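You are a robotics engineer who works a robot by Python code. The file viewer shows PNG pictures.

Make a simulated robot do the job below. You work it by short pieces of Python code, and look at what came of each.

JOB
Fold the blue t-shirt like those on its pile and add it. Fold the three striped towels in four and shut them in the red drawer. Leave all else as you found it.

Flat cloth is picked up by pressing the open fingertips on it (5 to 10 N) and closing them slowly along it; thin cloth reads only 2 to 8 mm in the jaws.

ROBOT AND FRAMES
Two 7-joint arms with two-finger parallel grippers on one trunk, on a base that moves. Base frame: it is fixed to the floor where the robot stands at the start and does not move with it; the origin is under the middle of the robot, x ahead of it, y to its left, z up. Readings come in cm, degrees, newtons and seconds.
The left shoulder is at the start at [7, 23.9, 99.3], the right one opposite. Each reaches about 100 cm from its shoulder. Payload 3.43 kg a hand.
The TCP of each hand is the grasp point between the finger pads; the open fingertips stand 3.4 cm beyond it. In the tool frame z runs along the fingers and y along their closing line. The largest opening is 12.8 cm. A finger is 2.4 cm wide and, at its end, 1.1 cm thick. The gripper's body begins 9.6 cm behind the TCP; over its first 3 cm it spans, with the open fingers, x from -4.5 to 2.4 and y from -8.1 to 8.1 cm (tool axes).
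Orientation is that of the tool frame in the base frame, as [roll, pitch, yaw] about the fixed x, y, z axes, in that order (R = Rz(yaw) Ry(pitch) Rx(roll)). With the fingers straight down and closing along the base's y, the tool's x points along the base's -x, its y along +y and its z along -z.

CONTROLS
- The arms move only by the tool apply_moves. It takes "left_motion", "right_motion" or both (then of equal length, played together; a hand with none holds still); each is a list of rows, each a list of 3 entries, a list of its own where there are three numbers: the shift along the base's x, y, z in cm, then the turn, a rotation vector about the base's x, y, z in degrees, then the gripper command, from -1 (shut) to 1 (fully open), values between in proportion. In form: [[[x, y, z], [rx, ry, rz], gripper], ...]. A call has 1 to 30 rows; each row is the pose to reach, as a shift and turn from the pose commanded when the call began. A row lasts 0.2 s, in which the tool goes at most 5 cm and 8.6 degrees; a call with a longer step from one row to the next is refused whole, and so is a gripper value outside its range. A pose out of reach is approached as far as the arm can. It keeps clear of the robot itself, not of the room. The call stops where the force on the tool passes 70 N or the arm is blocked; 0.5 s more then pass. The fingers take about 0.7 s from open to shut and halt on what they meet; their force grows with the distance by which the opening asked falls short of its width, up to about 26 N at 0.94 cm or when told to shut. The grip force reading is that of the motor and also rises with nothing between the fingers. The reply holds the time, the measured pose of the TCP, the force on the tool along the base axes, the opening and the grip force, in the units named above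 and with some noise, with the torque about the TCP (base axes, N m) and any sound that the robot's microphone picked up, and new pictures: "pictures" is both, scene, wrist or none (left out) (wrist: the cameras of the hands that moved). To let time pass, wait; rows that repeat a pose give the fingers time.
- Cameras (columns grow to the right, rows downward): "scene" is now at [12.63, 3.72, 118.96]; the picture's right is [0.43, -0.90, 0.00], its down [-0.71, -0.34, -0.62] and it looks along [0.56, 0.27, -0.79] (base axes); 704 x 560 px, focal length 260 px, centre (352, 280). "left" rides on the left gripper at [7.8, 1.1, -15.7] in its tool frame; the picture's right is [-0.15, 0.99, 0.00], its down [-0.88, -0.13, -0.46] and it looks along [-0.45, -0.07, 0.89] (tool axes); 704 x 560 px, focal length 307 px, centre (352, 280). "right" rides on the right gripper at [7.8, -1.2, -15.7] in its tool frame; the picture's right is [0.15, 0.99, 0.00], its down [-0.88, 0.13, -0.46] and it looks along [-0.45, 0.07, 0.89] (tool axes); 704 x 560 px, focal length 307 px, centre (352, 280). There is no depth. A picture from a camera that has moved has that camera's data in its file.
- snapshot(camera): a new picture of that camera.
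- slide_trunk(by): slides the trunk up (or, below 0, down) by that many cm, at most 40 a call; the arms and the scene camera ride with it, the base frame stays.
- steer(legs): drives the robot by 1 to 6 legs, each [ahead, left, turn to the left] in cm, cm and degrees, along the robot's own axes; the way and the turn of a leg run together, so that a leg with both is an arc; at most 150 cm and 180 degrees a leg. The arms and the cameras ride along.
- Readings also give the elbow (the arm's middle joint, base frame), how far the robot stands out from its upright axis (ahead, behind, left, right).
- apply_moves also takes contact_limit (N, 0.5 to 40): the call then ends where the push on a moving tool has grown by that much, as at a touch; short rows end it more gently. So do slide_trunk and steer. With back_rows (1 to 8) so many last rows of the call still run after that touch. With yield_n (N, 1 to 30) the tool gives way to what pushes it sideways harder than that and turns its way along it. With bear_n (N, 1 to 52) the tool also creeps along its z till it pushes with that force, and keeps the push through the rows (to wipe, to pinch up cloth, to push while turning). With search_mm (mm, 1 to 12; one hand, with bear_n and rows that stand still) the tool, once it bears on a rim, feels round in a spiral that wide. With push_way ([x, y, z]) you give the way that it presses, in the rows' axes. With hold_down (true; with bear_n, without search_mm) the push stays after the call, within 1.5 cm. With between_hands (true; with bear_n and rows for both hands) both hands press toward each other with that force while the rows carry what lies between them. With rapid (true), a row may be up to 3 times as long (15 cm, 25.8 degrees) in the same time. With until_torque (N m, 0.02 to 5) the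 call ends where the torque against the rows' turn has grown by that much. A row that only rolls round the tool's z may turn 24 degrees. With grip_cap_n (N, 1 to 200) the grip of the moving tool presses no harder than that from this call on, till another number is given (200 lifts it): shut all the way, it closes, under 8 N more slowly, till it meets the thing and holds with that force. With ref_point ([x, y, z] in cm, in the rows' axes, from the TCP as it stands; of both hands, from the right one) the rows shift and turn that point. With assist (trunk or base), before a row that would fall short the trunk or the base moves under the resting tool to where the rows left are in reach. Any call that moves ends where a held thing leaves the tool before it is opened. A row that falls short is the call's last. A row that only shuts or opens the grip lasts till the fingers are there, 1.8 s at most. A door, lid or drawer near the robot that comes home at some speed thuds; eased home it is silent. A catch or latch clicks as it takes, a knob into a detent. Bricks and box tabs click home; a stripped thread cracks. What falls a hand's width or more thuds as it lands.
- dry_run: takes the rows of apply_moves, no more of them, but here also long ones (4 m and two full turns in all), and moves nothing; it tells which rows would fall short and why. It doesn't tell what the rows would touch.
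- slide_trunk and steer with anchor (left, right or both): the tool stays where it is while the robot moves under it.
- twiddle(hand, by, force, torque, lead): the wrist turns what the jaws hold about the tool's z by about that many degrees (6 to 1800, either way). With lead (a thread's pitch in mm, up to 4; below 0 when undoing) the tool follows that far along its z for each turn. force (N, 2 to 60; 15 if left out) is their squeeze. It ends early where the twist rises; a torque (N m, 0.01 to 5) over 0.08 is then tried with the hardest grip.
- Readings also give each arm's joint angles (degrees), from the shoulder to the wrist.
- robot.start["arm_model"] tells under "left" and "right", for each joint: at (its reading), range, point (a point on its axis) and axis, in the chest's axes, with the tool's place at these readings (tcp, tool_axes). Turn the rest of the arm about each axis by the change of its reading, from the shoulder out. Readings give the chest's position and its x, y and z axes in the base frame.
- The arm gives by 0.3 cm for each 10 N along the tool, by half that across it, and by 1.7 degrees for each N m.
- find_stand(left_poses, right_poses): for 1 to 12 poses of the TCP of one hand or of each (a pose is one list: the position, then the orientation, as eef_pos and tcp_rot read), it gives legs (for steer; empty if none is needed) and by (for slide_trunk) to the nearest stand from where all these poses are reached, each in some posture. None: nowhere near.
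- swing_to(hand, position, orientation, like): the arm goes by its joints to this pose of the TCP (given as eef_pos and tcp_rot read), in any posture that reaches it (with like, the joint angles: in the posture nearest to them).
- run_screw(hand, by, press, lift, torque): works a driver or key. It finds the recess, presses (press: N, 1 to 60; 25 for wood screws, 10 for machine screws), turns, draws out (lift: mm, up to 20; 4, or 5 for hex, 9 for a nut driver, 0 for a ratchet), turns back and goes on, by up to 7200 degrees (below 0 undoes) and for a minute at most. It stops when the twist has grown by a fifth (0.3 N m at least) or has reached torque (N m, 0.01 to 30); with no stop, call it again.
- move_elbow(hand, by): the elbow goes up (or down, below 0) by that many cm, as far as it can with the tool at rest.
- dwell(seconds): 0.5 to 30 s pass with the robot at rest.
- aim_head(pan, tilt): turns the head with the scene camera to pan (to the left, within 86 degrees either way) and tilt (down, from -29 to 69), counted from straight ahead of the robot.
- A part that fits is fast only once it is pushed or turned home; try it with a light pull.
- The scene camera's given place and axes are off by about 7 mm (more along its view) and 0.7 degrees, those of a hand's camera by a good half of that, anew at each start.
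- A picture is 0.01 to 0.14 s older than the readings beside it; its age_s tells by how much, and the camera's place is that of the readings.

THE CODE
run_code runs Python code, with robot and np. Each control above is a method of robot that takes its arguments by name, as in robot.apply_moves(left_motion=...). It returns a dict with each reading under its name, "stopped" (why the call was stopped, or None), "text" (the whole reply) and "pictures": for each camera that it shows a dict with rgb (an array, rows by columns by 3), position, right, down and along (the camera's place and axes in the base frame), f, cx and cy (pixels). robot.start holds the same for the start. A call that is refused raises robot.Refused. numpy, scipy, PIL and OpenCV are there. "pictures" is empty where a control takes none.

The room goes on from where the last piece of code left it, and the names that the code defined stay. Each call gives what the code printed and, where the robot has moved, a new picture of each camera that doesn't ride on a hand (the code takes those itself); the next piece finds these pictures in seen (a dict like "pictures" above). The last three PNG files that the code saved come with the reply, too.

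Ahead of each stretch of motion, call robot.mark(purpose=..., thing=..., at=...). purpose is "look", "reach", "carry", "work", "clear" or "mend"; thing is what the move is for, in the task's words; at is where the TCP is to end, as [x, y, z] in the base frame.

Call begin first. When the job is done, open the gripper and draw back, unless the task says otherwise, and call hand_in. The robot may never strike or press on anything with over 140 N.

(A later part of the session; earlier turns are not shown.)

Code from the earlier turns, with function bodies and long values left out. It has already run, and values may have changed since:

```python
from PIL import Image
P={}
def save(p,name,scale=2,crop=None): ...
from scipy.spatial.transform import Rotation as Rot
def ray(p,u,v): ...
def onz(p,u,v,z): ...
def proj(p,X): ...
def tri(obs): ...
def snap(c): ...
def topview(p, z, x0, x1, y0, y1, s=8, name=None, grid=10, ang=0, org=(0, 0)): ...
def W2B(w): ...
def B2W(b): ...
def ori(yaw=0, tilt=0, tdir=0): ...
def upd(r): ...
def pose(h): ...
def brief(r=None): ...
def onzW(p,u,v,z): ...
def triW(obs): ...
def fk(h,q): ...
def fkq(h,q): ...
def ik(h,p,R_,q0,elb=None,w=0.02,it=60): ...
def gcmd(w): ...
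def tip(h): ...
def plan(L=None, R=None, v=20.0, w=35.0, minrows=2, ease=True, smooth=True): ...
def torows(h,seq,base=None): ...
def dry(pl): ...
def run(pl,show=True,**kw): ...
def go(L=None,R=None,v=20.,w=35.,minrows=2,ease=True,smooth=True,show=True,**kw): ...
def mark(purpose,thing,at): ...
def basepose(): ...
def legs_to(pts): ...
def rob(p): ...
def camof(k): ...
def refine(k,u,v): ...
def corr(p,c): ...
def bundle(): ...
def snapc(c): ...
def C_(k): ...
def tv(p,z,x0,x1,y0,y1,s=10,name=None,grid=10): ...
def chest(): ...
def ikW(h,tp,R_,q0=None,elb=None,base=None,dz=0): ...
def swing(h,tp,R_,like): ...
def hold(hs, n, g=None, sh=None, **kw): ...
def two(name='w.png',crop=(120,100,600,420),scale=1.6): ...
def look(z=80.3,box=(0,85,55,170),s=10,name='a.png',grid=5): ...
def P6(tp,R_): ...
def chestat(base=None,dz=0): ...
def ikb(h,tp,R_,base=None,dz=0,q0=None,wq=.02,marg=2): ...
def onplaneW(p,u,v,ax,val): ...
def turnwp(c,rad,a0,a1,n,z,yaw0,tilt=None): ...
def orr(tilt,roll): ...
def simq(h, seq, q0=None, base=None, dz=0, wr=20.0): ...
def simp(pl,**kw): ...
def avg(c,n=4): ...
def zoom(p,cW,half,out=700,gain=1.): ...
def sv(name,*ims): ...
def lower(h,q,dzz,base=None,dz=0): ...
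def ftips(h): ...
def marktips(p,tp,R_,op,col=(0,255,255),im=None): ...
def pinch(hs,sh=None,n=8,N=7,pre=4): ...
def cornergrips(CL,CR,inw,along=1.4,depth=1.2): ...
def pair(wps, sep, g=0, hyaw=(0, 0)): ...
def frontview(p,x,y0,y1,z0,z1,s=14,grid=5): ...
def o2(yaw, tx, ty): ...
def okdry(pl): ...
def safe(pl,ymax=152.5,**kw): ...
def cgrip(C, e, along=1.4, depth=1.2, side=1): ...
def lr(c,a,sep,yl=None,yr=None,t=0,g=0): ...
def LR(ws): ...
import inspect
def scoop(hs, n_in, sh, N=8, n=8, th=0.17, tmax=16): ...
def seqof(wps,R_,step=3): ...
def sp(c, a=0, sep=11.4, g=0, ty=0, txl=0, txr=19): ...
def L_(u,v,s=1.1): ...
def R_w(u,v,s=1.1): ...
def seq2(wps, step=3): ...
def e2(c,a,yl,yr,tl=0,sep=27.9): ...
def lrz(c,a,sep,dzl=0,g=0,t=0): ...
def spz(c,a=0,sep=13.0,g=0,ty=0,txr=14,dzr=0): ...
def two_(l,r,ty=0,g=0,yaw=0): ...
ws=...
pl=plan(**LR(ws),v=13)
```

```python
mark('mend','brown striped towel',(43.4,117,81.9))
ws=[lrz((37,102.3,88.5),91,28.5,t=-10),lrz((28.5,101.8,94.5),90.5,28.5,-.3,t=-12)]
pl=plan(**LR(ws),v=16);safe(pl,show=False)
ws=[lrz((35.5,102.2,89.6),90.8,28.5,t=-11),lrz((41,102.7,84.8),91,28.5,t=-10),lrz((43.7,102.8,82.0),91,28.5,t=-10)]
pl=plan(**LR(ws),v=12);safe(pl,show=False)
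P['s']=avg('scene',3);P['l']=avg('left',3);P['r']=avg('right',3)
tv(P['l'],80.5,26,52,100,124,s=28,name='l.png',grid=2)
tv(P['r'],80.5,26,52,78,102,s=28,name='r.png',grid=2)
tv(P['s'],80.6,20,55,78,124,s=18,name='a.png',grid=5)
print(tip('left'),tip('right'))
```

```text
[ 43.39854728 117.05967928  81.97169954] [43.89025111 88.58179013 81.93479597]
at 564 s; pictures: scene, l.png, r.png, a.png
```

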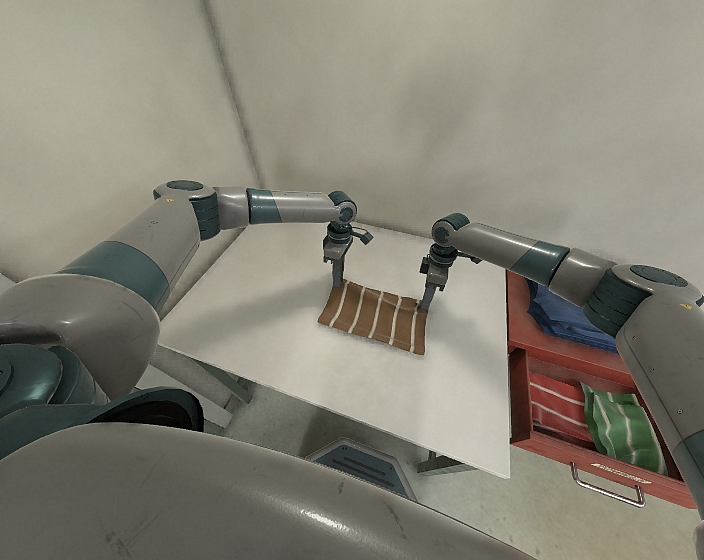

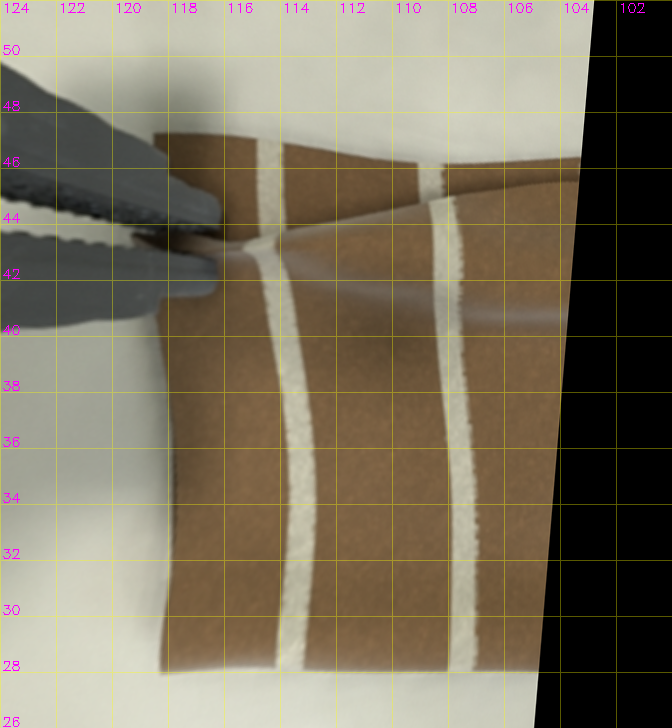

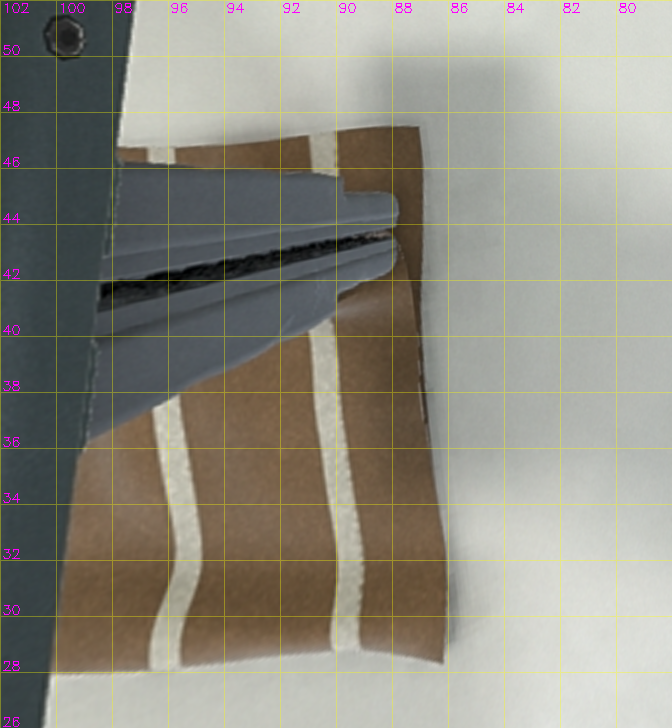

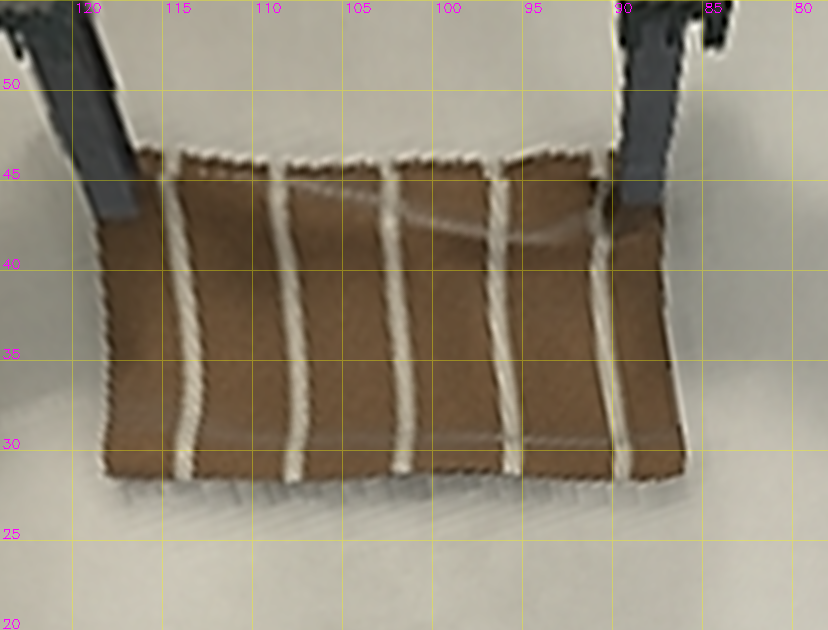

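```python
mark('clear','brown striped towel',(44,117,88))
ws=[lrz((44.1,102.8,82.1),91,28.5,t=-10,g=3.8),lrz((44.8,102.8,88),91,28.5,t=-6,g=3.8)]
pl=plan(**LR(ws),v=10,smooth=False)
safe(pl)
P['s']=avg('scene',3);P['l']=avg('left',3);P['r']=avg('right',3)
tv(P['l'],80.5,26,52,100,124,s=28,name='l.png',grid=2)
tv(P['r'],80.5,24,52,78,102,s=28,name='r.png',grid=2)
tv(P['s'],80.6,20,55,78,124,s=18,name='a.png',grid=5)
```

```text
t 565.7 stopped: None
  left pos [ 45.  117.1  91.4] z [-0.11 -0.01 -0.99] y [-0.99 -0.02  0.11] F [ 0.  -0.2 -0.5] open 3.78 gf 0.0 elb [ 24. 141. 122.] q [76, 38, -92, 87, 84, -83, 141]
  right pos [45.4 88.5 91.4] z [-0.1  -0.   -0.99] y [-0.99 -0.02  0.1 ] F [-0.5 -0.2  0.4] open 3.84 gf 0.1 elb [ 30.  60. 121.] q [77, 17, -93, 79, 84, -84, -28]
  base [-17.9  92.8] 0.2 out [72.0, 30.0, 55.0, 40.0] chest z 130.64
  >> left joints allow a turn about the tool's z of: [310.0, -30.0]
  >> right joints allow a turn about the tool's z of: [200.0, -140.0]
at 566 s; pictures: scene, l.png, r.png, a.png
```

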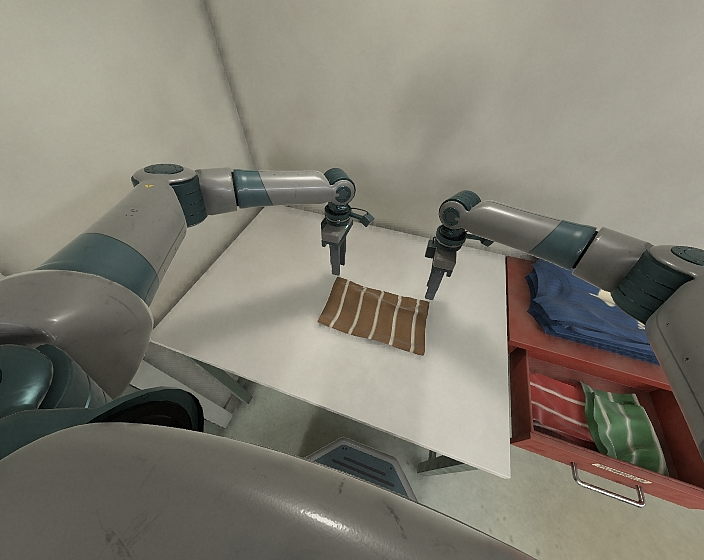

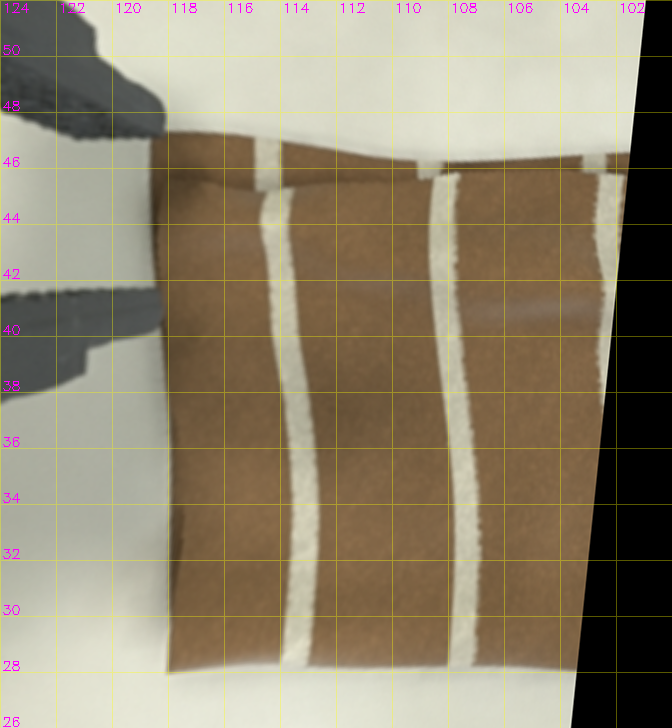

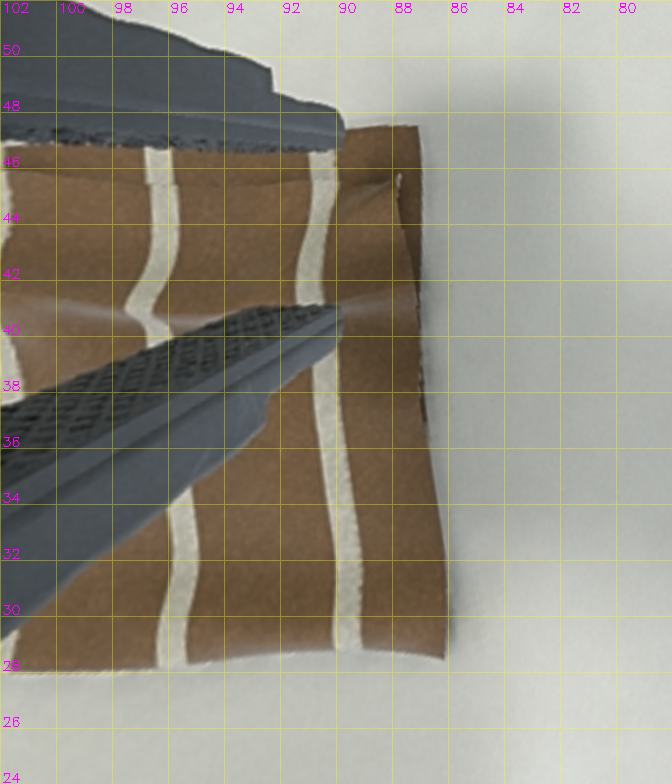

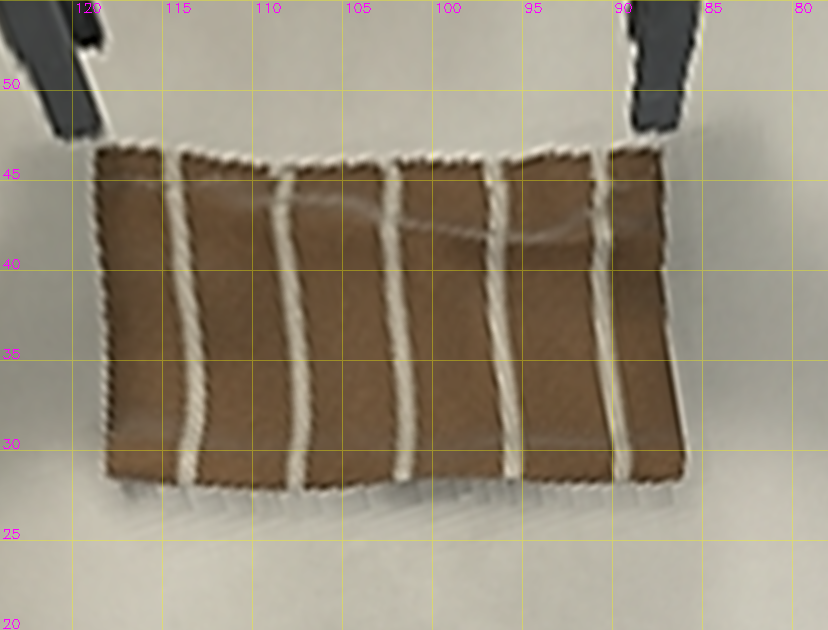

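```python
mark('reach','brown striped towel end',(43.9,88.65,80.4))
Z=Rot.from_euler('z',3,degrees=True)
pl=plan(L=[((44.5,104,90),o2(45,-2,2),4.2),((43.9,89.2,84.5),Z*o2(0,0,3.9),4.2),((43.9,88.65,81.0),None,None)],R=[((28.5,86,90),o2(30,9,3),4.2),((29.2,87.6,85),Z*o2(0,10,3.9),4.2),((29.5,87.7,81.3),None,None)],v=20,w=50)
simp(pl)
safe(pl,show=False)
two('w0.png')
r=scoop(['left','right'],Z.apply([0,1,0]),1.8,n=8,th=0.145)
brief()
P['l']=avg('left',3);P['r']=avg('right',3)
sv('z.png',zoom(P['l'],tip('left')+[-1.5,0,0],130,750,1.3),zoom(P['r'],tip('right'),130,750,1.3))
```

```text
SIM left end q [  73.    3. -100.   70.   77.  -78.   74.] elb [ 30. 116. 118.] elb ymax 140.0 zmin 118.0 err 0.0 margin [91. 26. 47. 55. 80. 31. 33.]
SIM right end q [ 59.  28. -91. 119.  48. -85.  89.] elb [ 23.  52. 110.] elb ymax 59.0 zmin 110.0 err 0.0 margin [93. 41. 54. 17. 81. 25. 81.]
touch {'left': [43.91, 88.66, 80.23], 'right': [29.69, 87.81, 80.45]} {'left': [-1.5, 0.4, 8.4], 'right': [-1.1, -2.3, 6.3]}
t 579.0 stopped: None
  left pos [43.9 89.5 83.6] z [-0.01  0.28 -0.96] y [-0.05  0.96  0.28] F [-0.7 -0.5  7.5] open 0.3 gf 26.3 elb [ 29. 111. 118.] q [74, -4, -104, 62, 76, -86, 73]
  right pos [29.  88.5 83.8] z [ 0.16  0.28 -0.95] y [-0.05  0.96  0.28] F [-0.2 -5.6  7. ] open 0.6 gf 3.5 elb [ 20.  49. 108.] q [54, 33, -87, 119, 47, -73, 85]
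  base [-17.9  92.8] 0.2 out [67.0, 30.0, 30.0, 51.0] chest z 130.7
  >> left joints allow a turn about the tool's z of: [240.0, -100.0]
  >> right joints allow a turn about the tool's z of: [150.0, -310.0]
at 579 s; pictures: scene, w0.png, z.png
```

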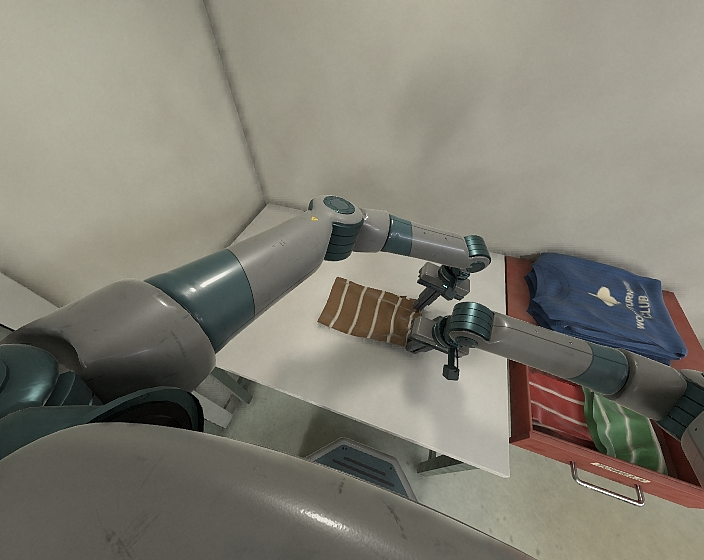

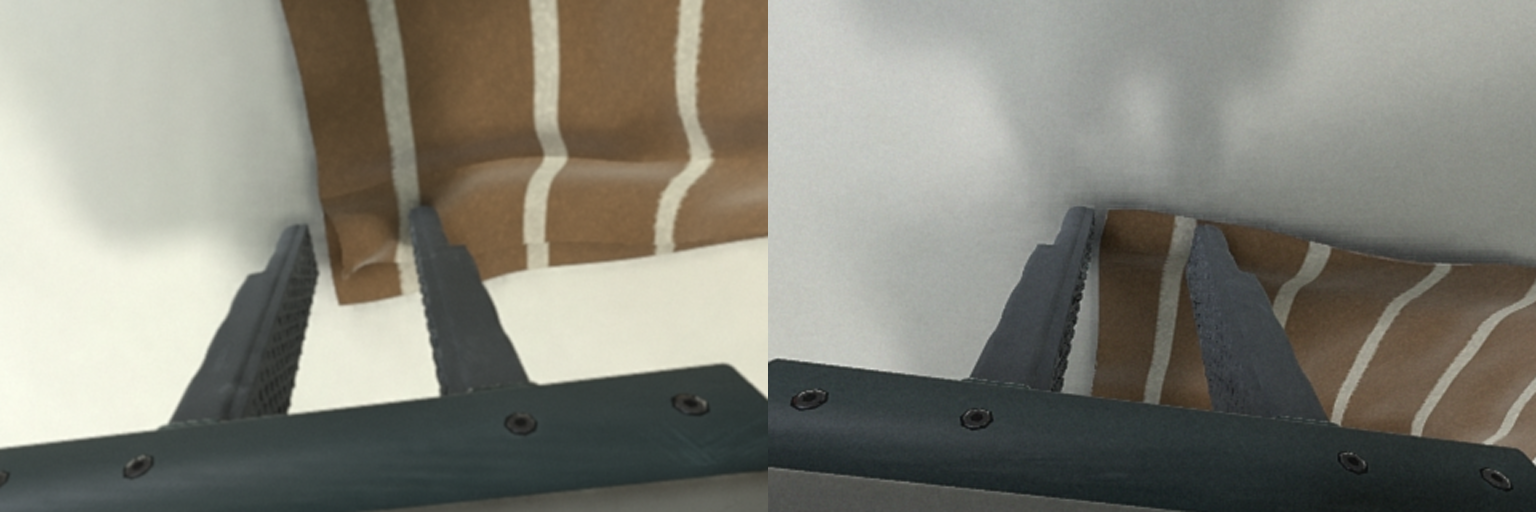

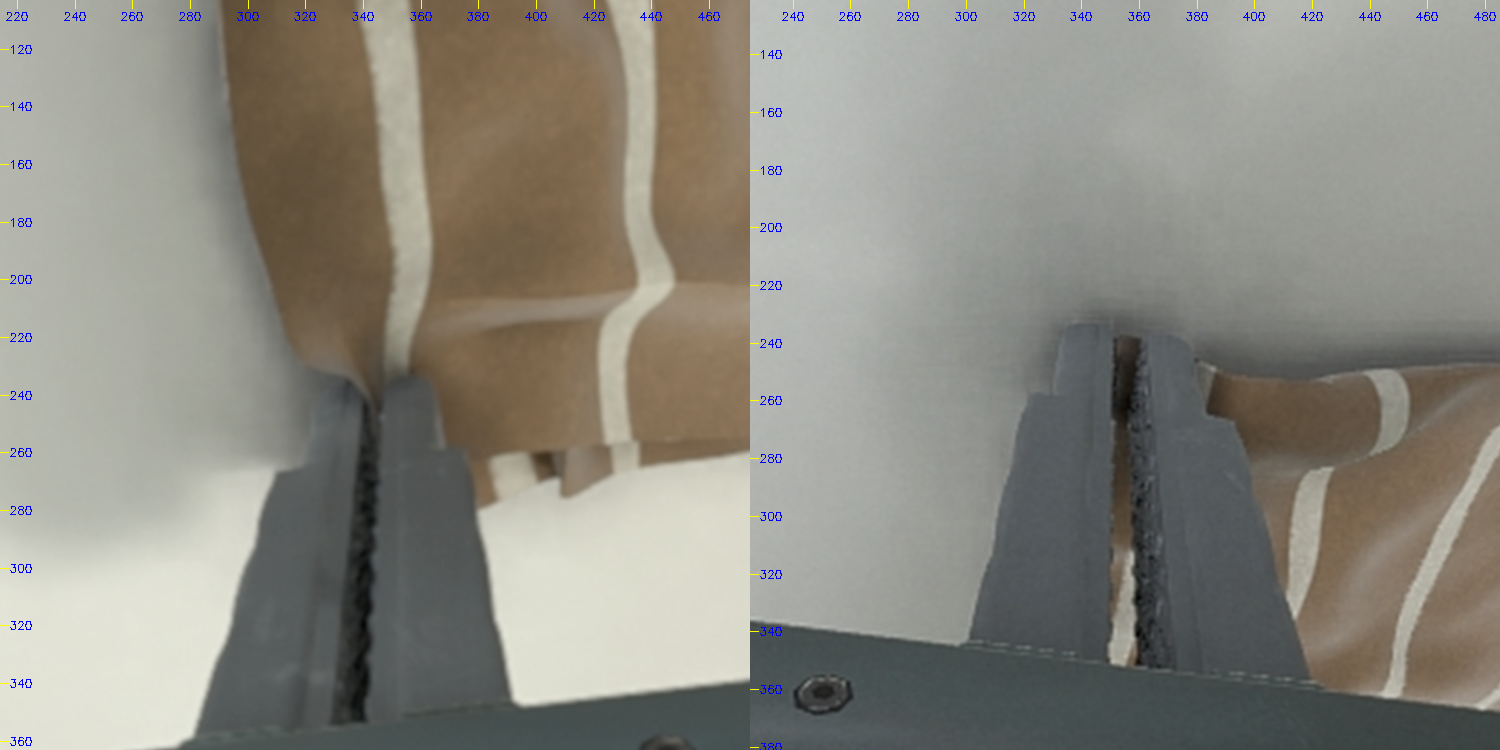

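```python
mark('carry','brown striped towel',(38,53,113))
tl,tr=tip('left'),tip('right');print(tl,tr)
pl=plan(L=[(tl+[0,0,.6],None,0),(tl+[0,1.5,5],Z*o2(0,0,12),0)],R=[(tr+[0,0,.6],None,0),(tr+[0,1.5,5],Z*o2(0,10,12),0)],v=6)
safe(pl)
P['l']=avg('left',3);P['r']=avg('right',3)
sv('z.png',zoom(P['l'],tip('left')+[-1.5,0,0],130,750,1.3),zoom(P['r'],tip('right'),130,750,1.3))
```

```text
[43.83298361 90.4446024  80.37666698] [29.54859653 89.4958717  80.63141672]
t 581.0 stopped: None
  left pos [43.9 91.3 88.4] z [-0.02  0.21 -0.98] y [-0.05  0.98  0.21] F [0.5 0.2 0.4] open 0.24 gf 25.7 elb [ 31. 116. 120.] q [77, 3, -100, 73, 77, -87, 75]
  right pos [29.1 90.4 88.7] z [ 0.17  0.22 -0.96] y [-0.05  0.98  0.21] F [ 0.4 -1.9 -0.5] open 0.24 gf 25.8 elb [ 23.  52. 110.] q [58, 29, -86, 122, 50, -83, 89]
  base [-17.9  92.8] 0.2 out [67.0, 30.0, 31.0, 48.0] chest z 130.69
  >> left joints allow a turn about the tool's z of: [240.0, -100.0]
  >> right joints allow a turn about the tool's z of: [120.0, -310.0]
at 581 s; pictures: scene, z.png
```

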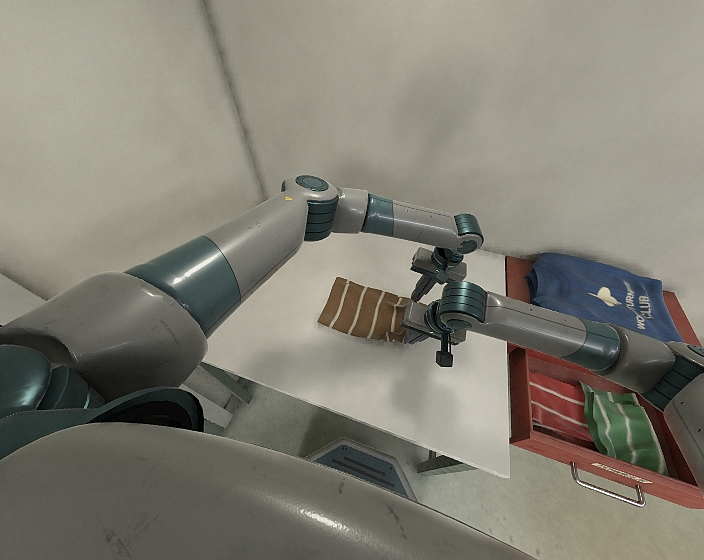

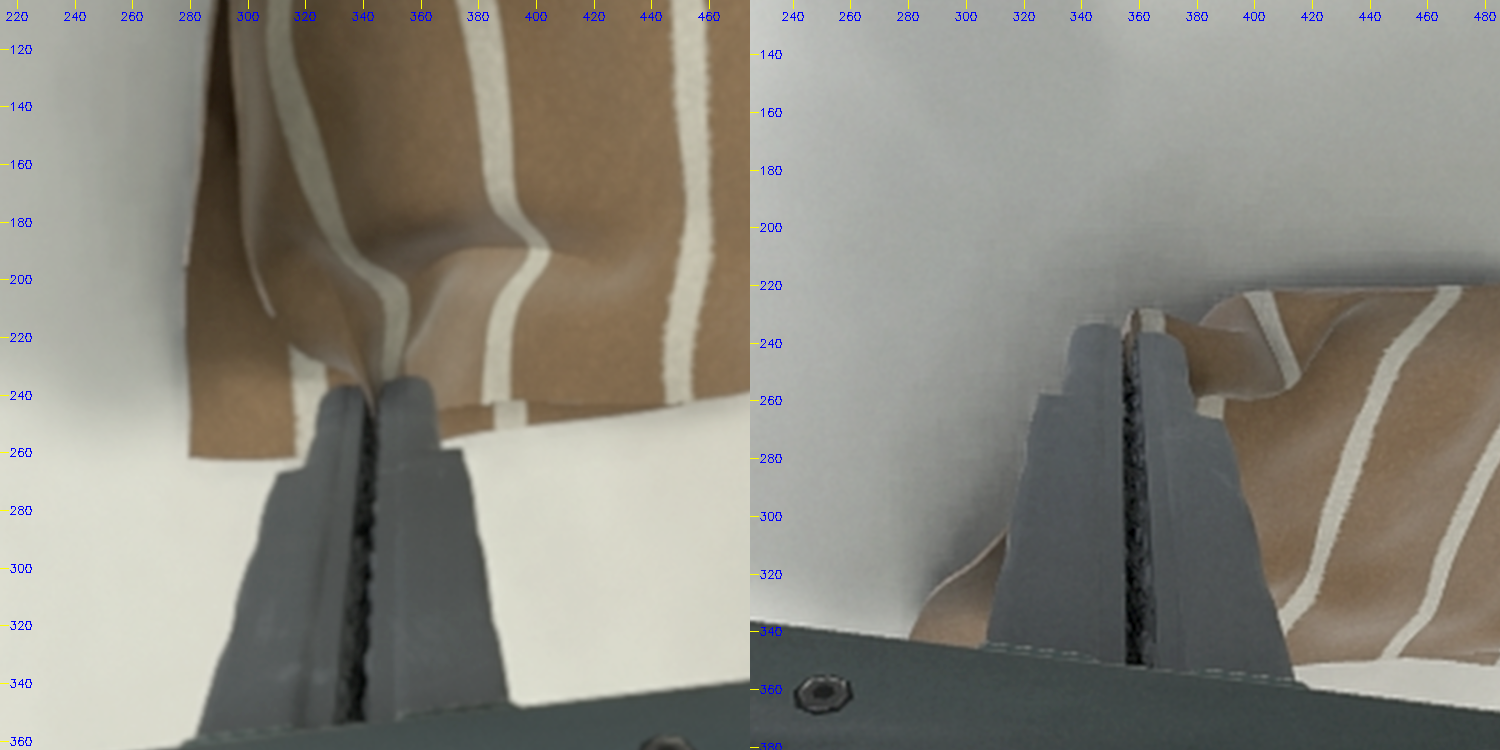

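```python
mark('mend','brown striped towel end',(43.7,88.7,80.4))
pl=plan(L=[((43.9,90.4,82.0),Z*o2(0,0,3.8),0),((43.9,89.0,82.2),None,4.2),((43.7,88.6,82.6),None,4.0)],
        R=[((29.6,89.3,82.7),Z*o2(0,12,5),0),(None,None,None),(None,None,None)],v=6,w=15,smooth=False)
safe(pl)
P['l']=avg('left',3)
tv(P['l'],80.4,30,52,80,100,s=32,name='l.png',grid=2)
sv('z.png',zoom(P['l'],tip('left')+[-2.5,0,-1],140,800,1.3))
```

```text
t 582.9 stopped: None
  left pos [43.7 88.4 86. ] z [-0.    0.06 -1.  ] y [-0.05  1.    0.06] F [ 0.2 -0.1  0.1] open 4.11 gf 0.1 elb [ 30. 117. 119.] q [74, 4, -99, 73, 76, -80, 75]
  right pos [28.9 89.  85.9] z [ 0.2   0.09 -0.97] y [-0.05  0.99  0.09] F [ 0.  -1.5 -0.3] open 0.24 gf 25.9 elb [ 23.  53. 110.] q [58, 27, -90, 120, 46, -87, 91]
  base [-17.9  92.8] 0.2 out [67.0, 30.0, 31.0, 47.0] chest z 130.77
  >> left joints allow a turn about the tool's z of: [240.0, -100.0]
  >> right joints allow a turn about the tool's z of: [120.0, -300.0]
at 583 s; pictures: scene, l.png, z.png
```

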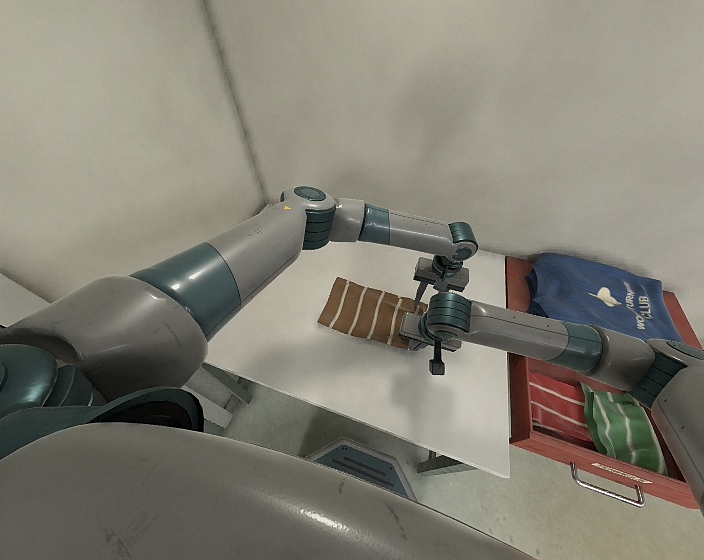

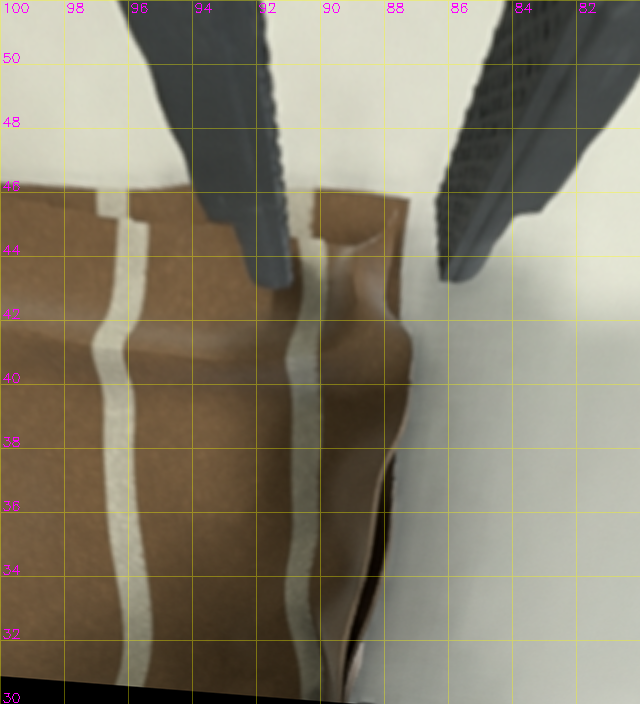

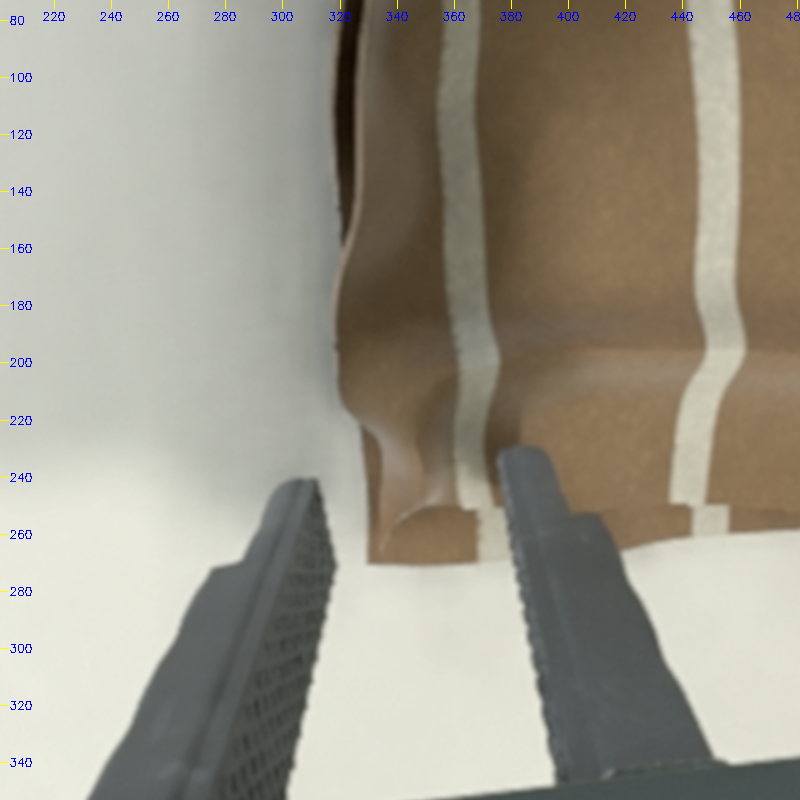

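```python
src=inspect.getsource(scoop).replace("th=0.17,tmax=16)","th=0.17,tmax=16,lead=.7)").replace("f2=min(1,(i+1.7)/n)","f2=min(1,(i+1+lead)/n)")
exec(src,globals())
pl=plan(L=[((43.3,89.0,81.0),Z*o2(0,0,3.5),4.2)],R=[((29.6,89.3,82.6),Z*o2(0,12,5),0)],v=6,w=15)
safe(pl,show=False)
r=scoop(['left'],Z.apply([0,1,0]),1.7,N=9,n=9,th=0.13,lead=.4)
brief()
P['l']=avg('left',3)
sv('z.png',zoom(P['l'],tip('left')+[-1.5,0,0],110,800,1.3))
```

```text
touch {'left': [43.28, 88.97, 80.22]} {'left': [-0.2, 0.5, 5.9]}
t 587.8 stopped: None
  left pos [43.2 89.4 83.7] z [-0.01  0.26 -0.97] y [-0.05  0.96  0.26] F [ 1.5 -4.8  6. ] open 0.66 gf 4.0 elb [ 29. 112. 118.] q [73, -2, -103, 65, 75, -87, 74]
  right pos [28.9 88.9 85.9] z [ 0.2   0.1  -0.97] y [-0.05  0.99  0.09] F [-0.2 -1.8 -0.1] open 0.24 gf 26.5 elb [ 23.  53. 110.] q [58, 26, -90, 120, 46, -87, 91]
  base [-17.9  92.8] 0.2 out [66.0, 30.0, 30.0, 47.0] chest z 130.77
  >> left joints allow a turn about the tool's z of: [240.0, -100.0]
at 588 s; pictures: scene, z.png
```

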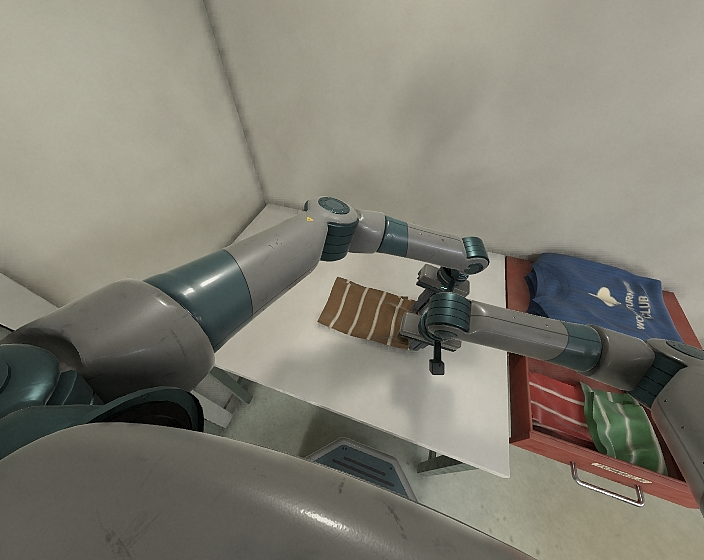

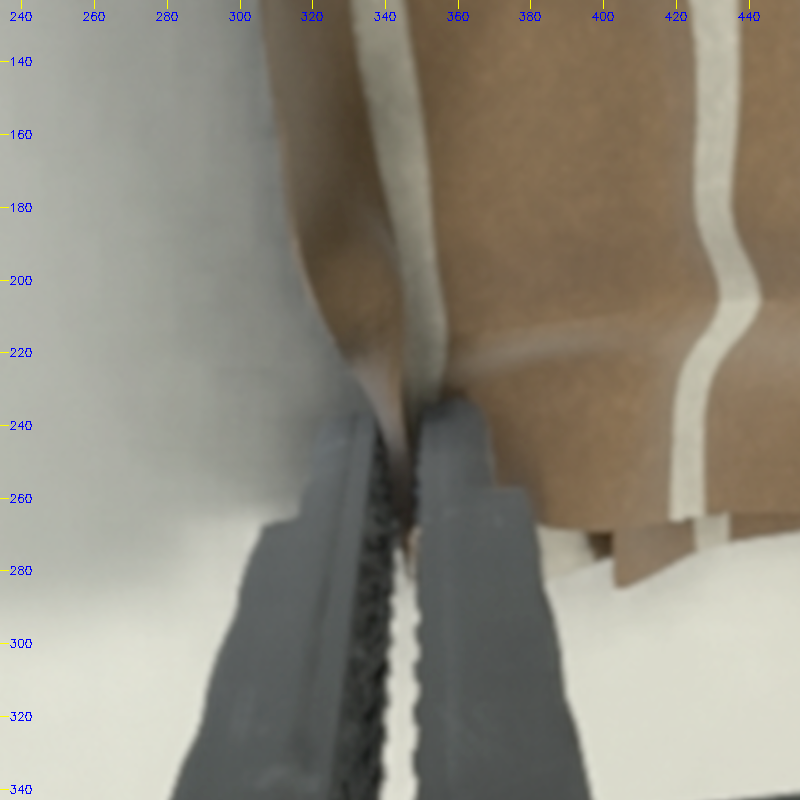

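```python
tl,tr=tip('left'),tip('right');print(tl,tr)
pl=plan(L=[(tl+[0,0.1,.5],None,0),(tl+[0,1.8,4.5],None,0)],R=[(tr+[0,0,.3],None,0),(tr+[0,1.3,2.6],None,0)],v=5)
safe(pl)
P['l']=avg('left',3)
sv('z.png',zoom(P['l'],tip('left')+[-1.5,0,0],130,800,1.3))
```

```text
[43.19644652 90.2823793  80.39894892] [29.55768733 89.25809193 82.62624055]
t 589.9 stopped: None
  left pos [43.2 91.5 88. ] z [-0.01  0.27 -0.96] y [-0.05  0.96  0.27] F [ 0.6 -0.8  0.3] open 0.27 gf 25.9 elb [ 30. 115. 120.] q [76, 2, -101, 72, 76, -90, 76]
  right pos [29.  90.2 88.5] z [ 0.2   0.09 -0.97] y [-0.05  0.99  0.09] F [ 0.1 -1.8 -0.6] open 0.24 gf 25.9 elb [ 24.  54. 111.] q [60, 25, -88, 122, 48, -90, 92]
  base [-17.9  92.8] 0.2 out [66.0, 30.0, 30.0, 45.0] chest z 130.77
  >> left joints allow a turn about the tool's z of: [240.0, -100.0]
  >> right joints allow a turn about the tool's z of: [110.0, -310.0]
at 590 s; pictures: scene, z.png
```

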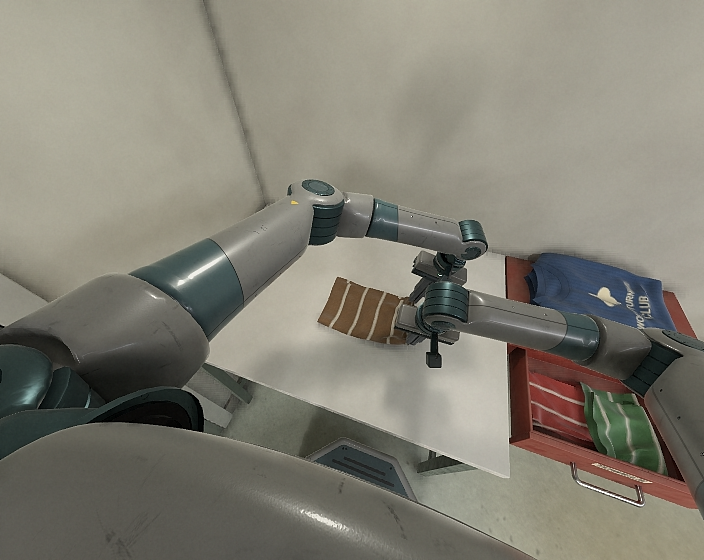

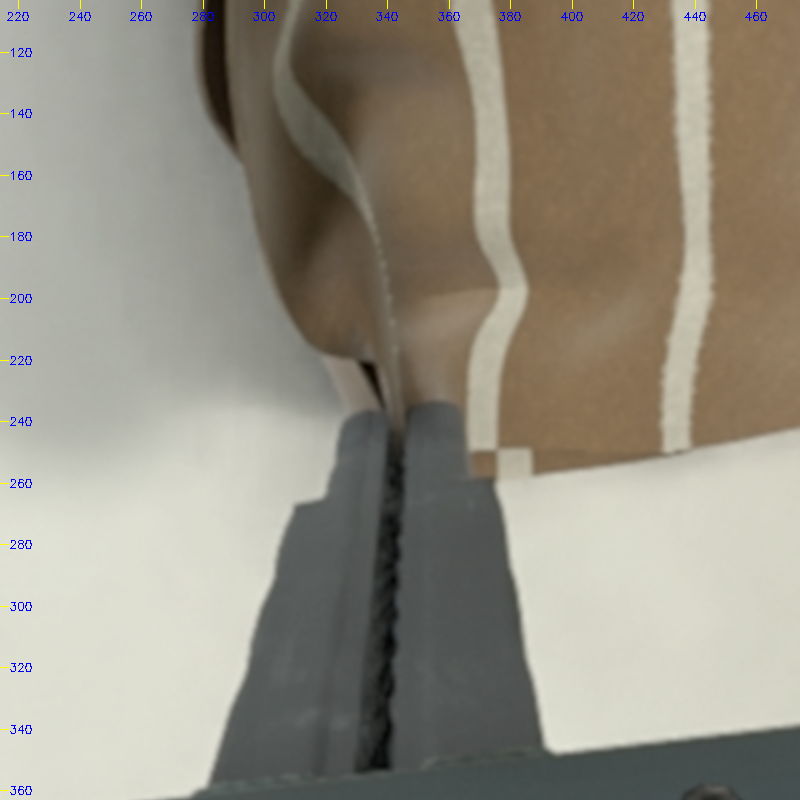

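```python
mark('carry','brown striped towel',(38,53,113))
ws=[sp((36.9,97.5,97),3,13.7,ty=8,txr=12),sp((37.4,103,113.5),0,13.7,ty=3,txr=12)]
pl=plan(**LR(ws),v=13)
simp(pl)
safe(pl)
P['s']=avg('scene',3);P['r']=avg('right',3);P['l']=avg('left',3)
sv('z.png',zoom(P['s'],(37,103,92),70,600,1.3),zoom(P['r'],(37,103,92),130,600,1.3),zoom(P['l'],(39,103,105),190,600,1.3))
```

```text
SIM left end q [  96.   24.  -84.   93.   95. -101.   69.] elb [ 29. 131. 136.] elb ymax 131.0 zmin 120.0 err 0.0 margin [74. 26. 47. 51. 69. 14. 95.]
SIM right end q [  85.    2.  -70.  111.   79. -112.  105.] elb [ 32.  71. 128.] elb ymax 71.0 zmin 111.0 err 0.0 margin [85. 25. 59. 22. 85.  3. 67.]
t 594.0 stopped: None
  left pos [ 44.2 102.7 116.8] z [-0.    0.06 -1.  ] y [-0.    1.    0.06] F [-0.5  0.1  1.4] open 0.27 gf 26.0 elb [ 29. 131. 136.] q [97, 24, -85, 93, 96, -100, 70]
  right pos [ 29.8 102.8 116.8] z [ 0.21  0.05 -0.98] y [-0.    1.    0.05] F [ 0.1 -1.6 -0.7] open 0.21 gf 25.9 elb [ 32.  69. 136.] q [96, 5, -81, 112, 87, -97, 107]
  base [-17.9  92.8] 0.2 out [67.0, 30.0, 45.0, 32.0] chest z 130.64
  >> left joints allow a turn about the tool's z of: [240.0, -100.0]
  >> right joints allow a turn about the tool's z of: [60.0, -270.0]
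at 596 s; pictures: scene, z.png
```

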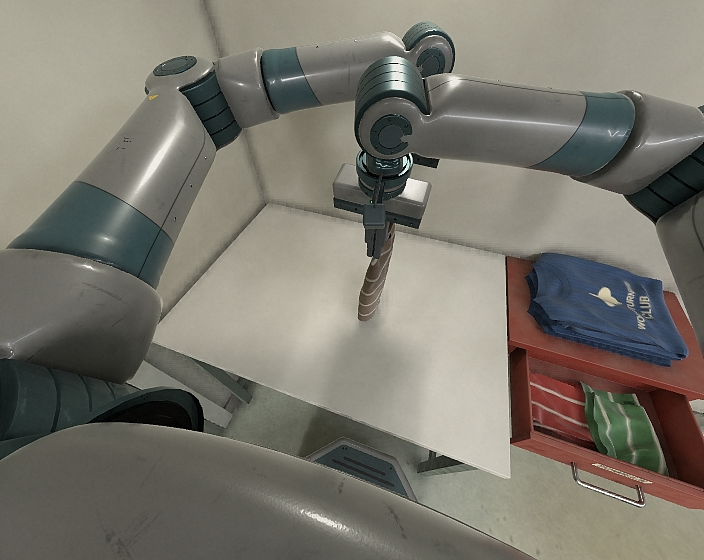

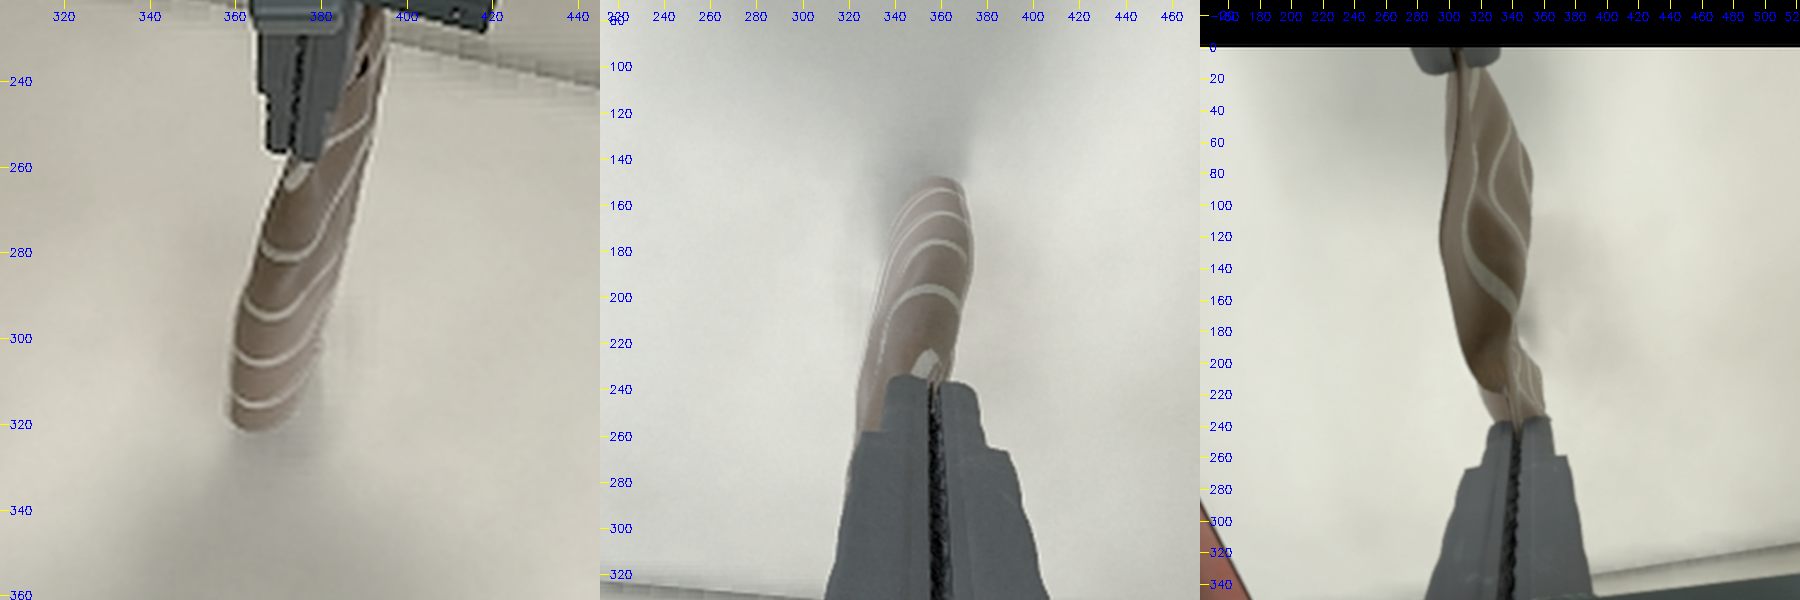

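```python
print(triW([(P['s'],364,321.5),(P['r'],360,147.5)]),tip('right'))
legs=legs_to([(-24.4,80,0),(-24.4,41.5,0)]);print(legs)
r=upd(robot.steer(legs=legs));brief()
P['s']=avg('scene',2);P['r']=avg('right',2);P['l']=avg('left',2)
two('w.png',crop=(0,0,704,560),scale=1.1)
sv('z.png',zoom(P['s'],(32,52,88),45,700,1.3),zoom(P['l'],(37,52,90),70,700,1.3))
print(tip('left'),tip('right'))
```

```text
(array([ 32.7, 104.9,  81.5]), [0.17, 0.17]) [ 30.51116885 103.01717783 113.51825692]
[[-6.52, -12.79, -0.25], [0.0, -38.5, 0]]
t 599.2 stopped: None
  left pos [ 37.8  52.2 116.9] z [ 0.    0.05 -1.  ] y [-0.01  1.    0.05] F [ 0.1 -0.5  0.1] open 0.27 gf 26.4 elb [ 22.  81. 136.] q [97, 24, -85, 93, 96, -100, 70]
  right pos [ 23.4  52.2 116.8] z [ 0.21  0.05 -0.98] y [-0.    1.    0.05] F [ 0.3 -1.7 -0.6] open 0.21 gf 25.9 elb [ 25.  18. 136.] q [96, 5, -81, 112, 87, -97, 107]
  base [-24.2  42.3] 0.5 out [67.0, 30.0, 46.0, 31.0] chest z 130.64
[ 37.801892    52.39628987 113.46498049] [ 24.08605289  52.3645377  113.49762889]
at 602 s; pictures: scene, w.png, z.png
```

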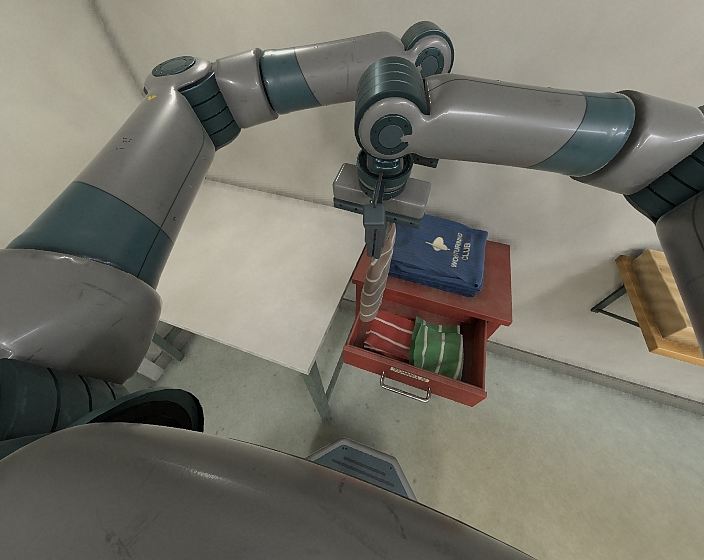

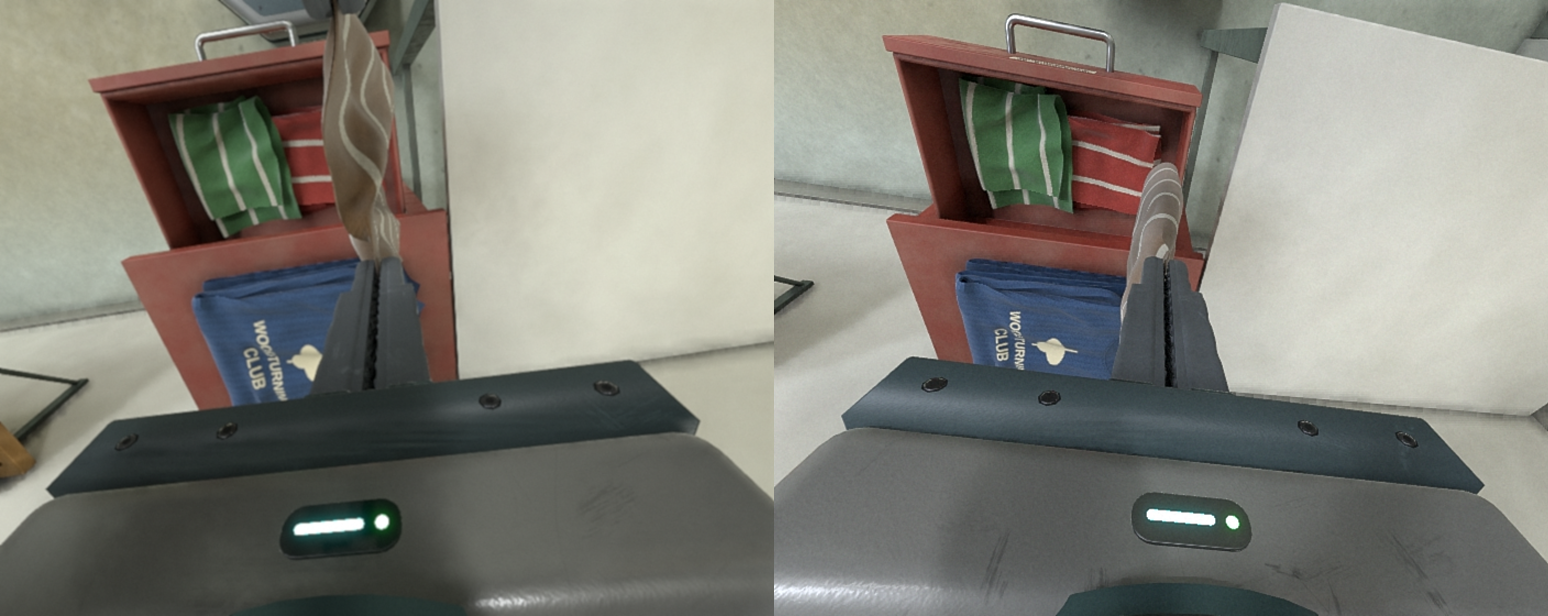

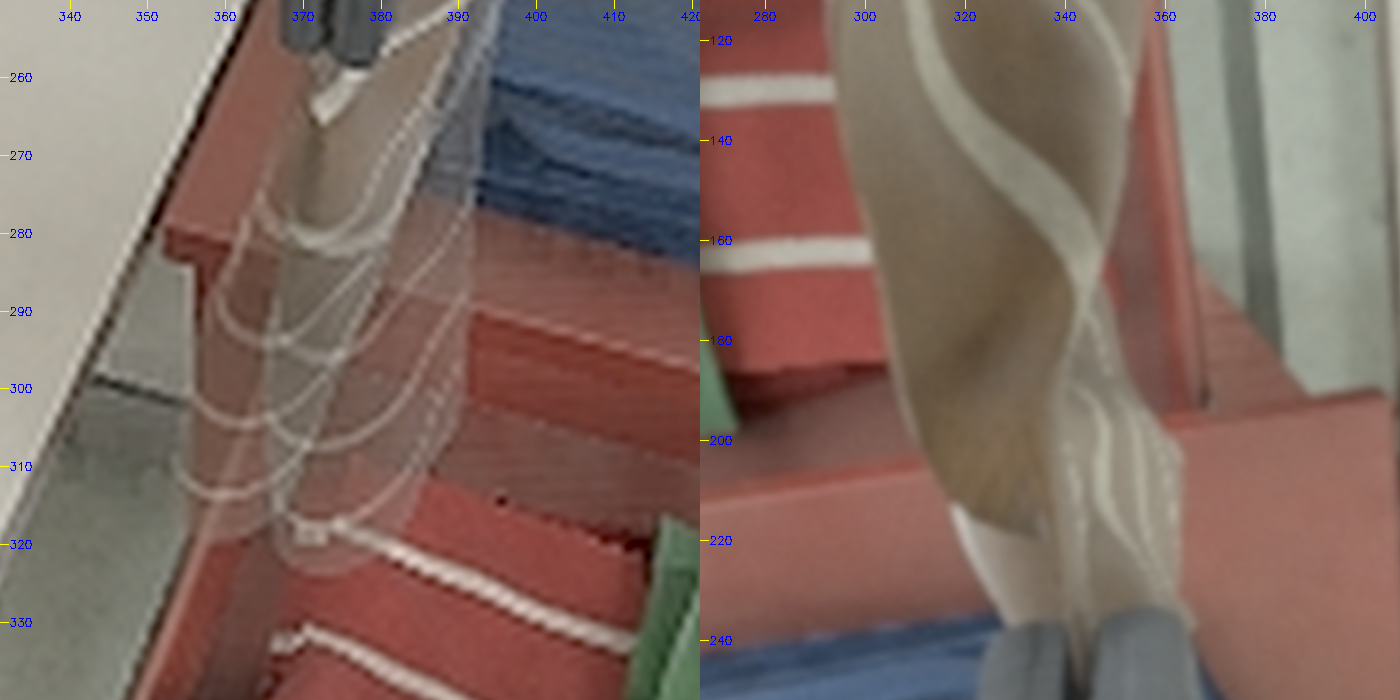

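```python
a=snapc('scene');b=snapc('scene');c=snapc('scene')
P['s']=c;P['r']=snapc('right');P['l']=snapc('left')
sv('z.png',zoom(a,(32,52,88),45,520,1.3),zoom(c,(32,52,88),45,520,1.3),zoom(P['r'],(30,52,88),70,520,1.3),zoom(P['l'],(37,52,90),70,520,1.3))
```

```text
at 604 s; pictures: none, as the robot has not moved
```

```python
a=snapc('scene');b=snapc('scene');c=snapc('scene')
P['s']=c;P['r']=snapc('right');P['l']=snapc('left')
sv('z.png',zoom(a,(32,52,88),45,470,1.3),zoom(c,(32,52,88),45,470,1.3),zoom(P['r'],(30,52,88),70,470,1.3),zoom(P['l'],(37,52,90),70,470,1.3))
```

```text
at 604 s; pictures: z.png
```

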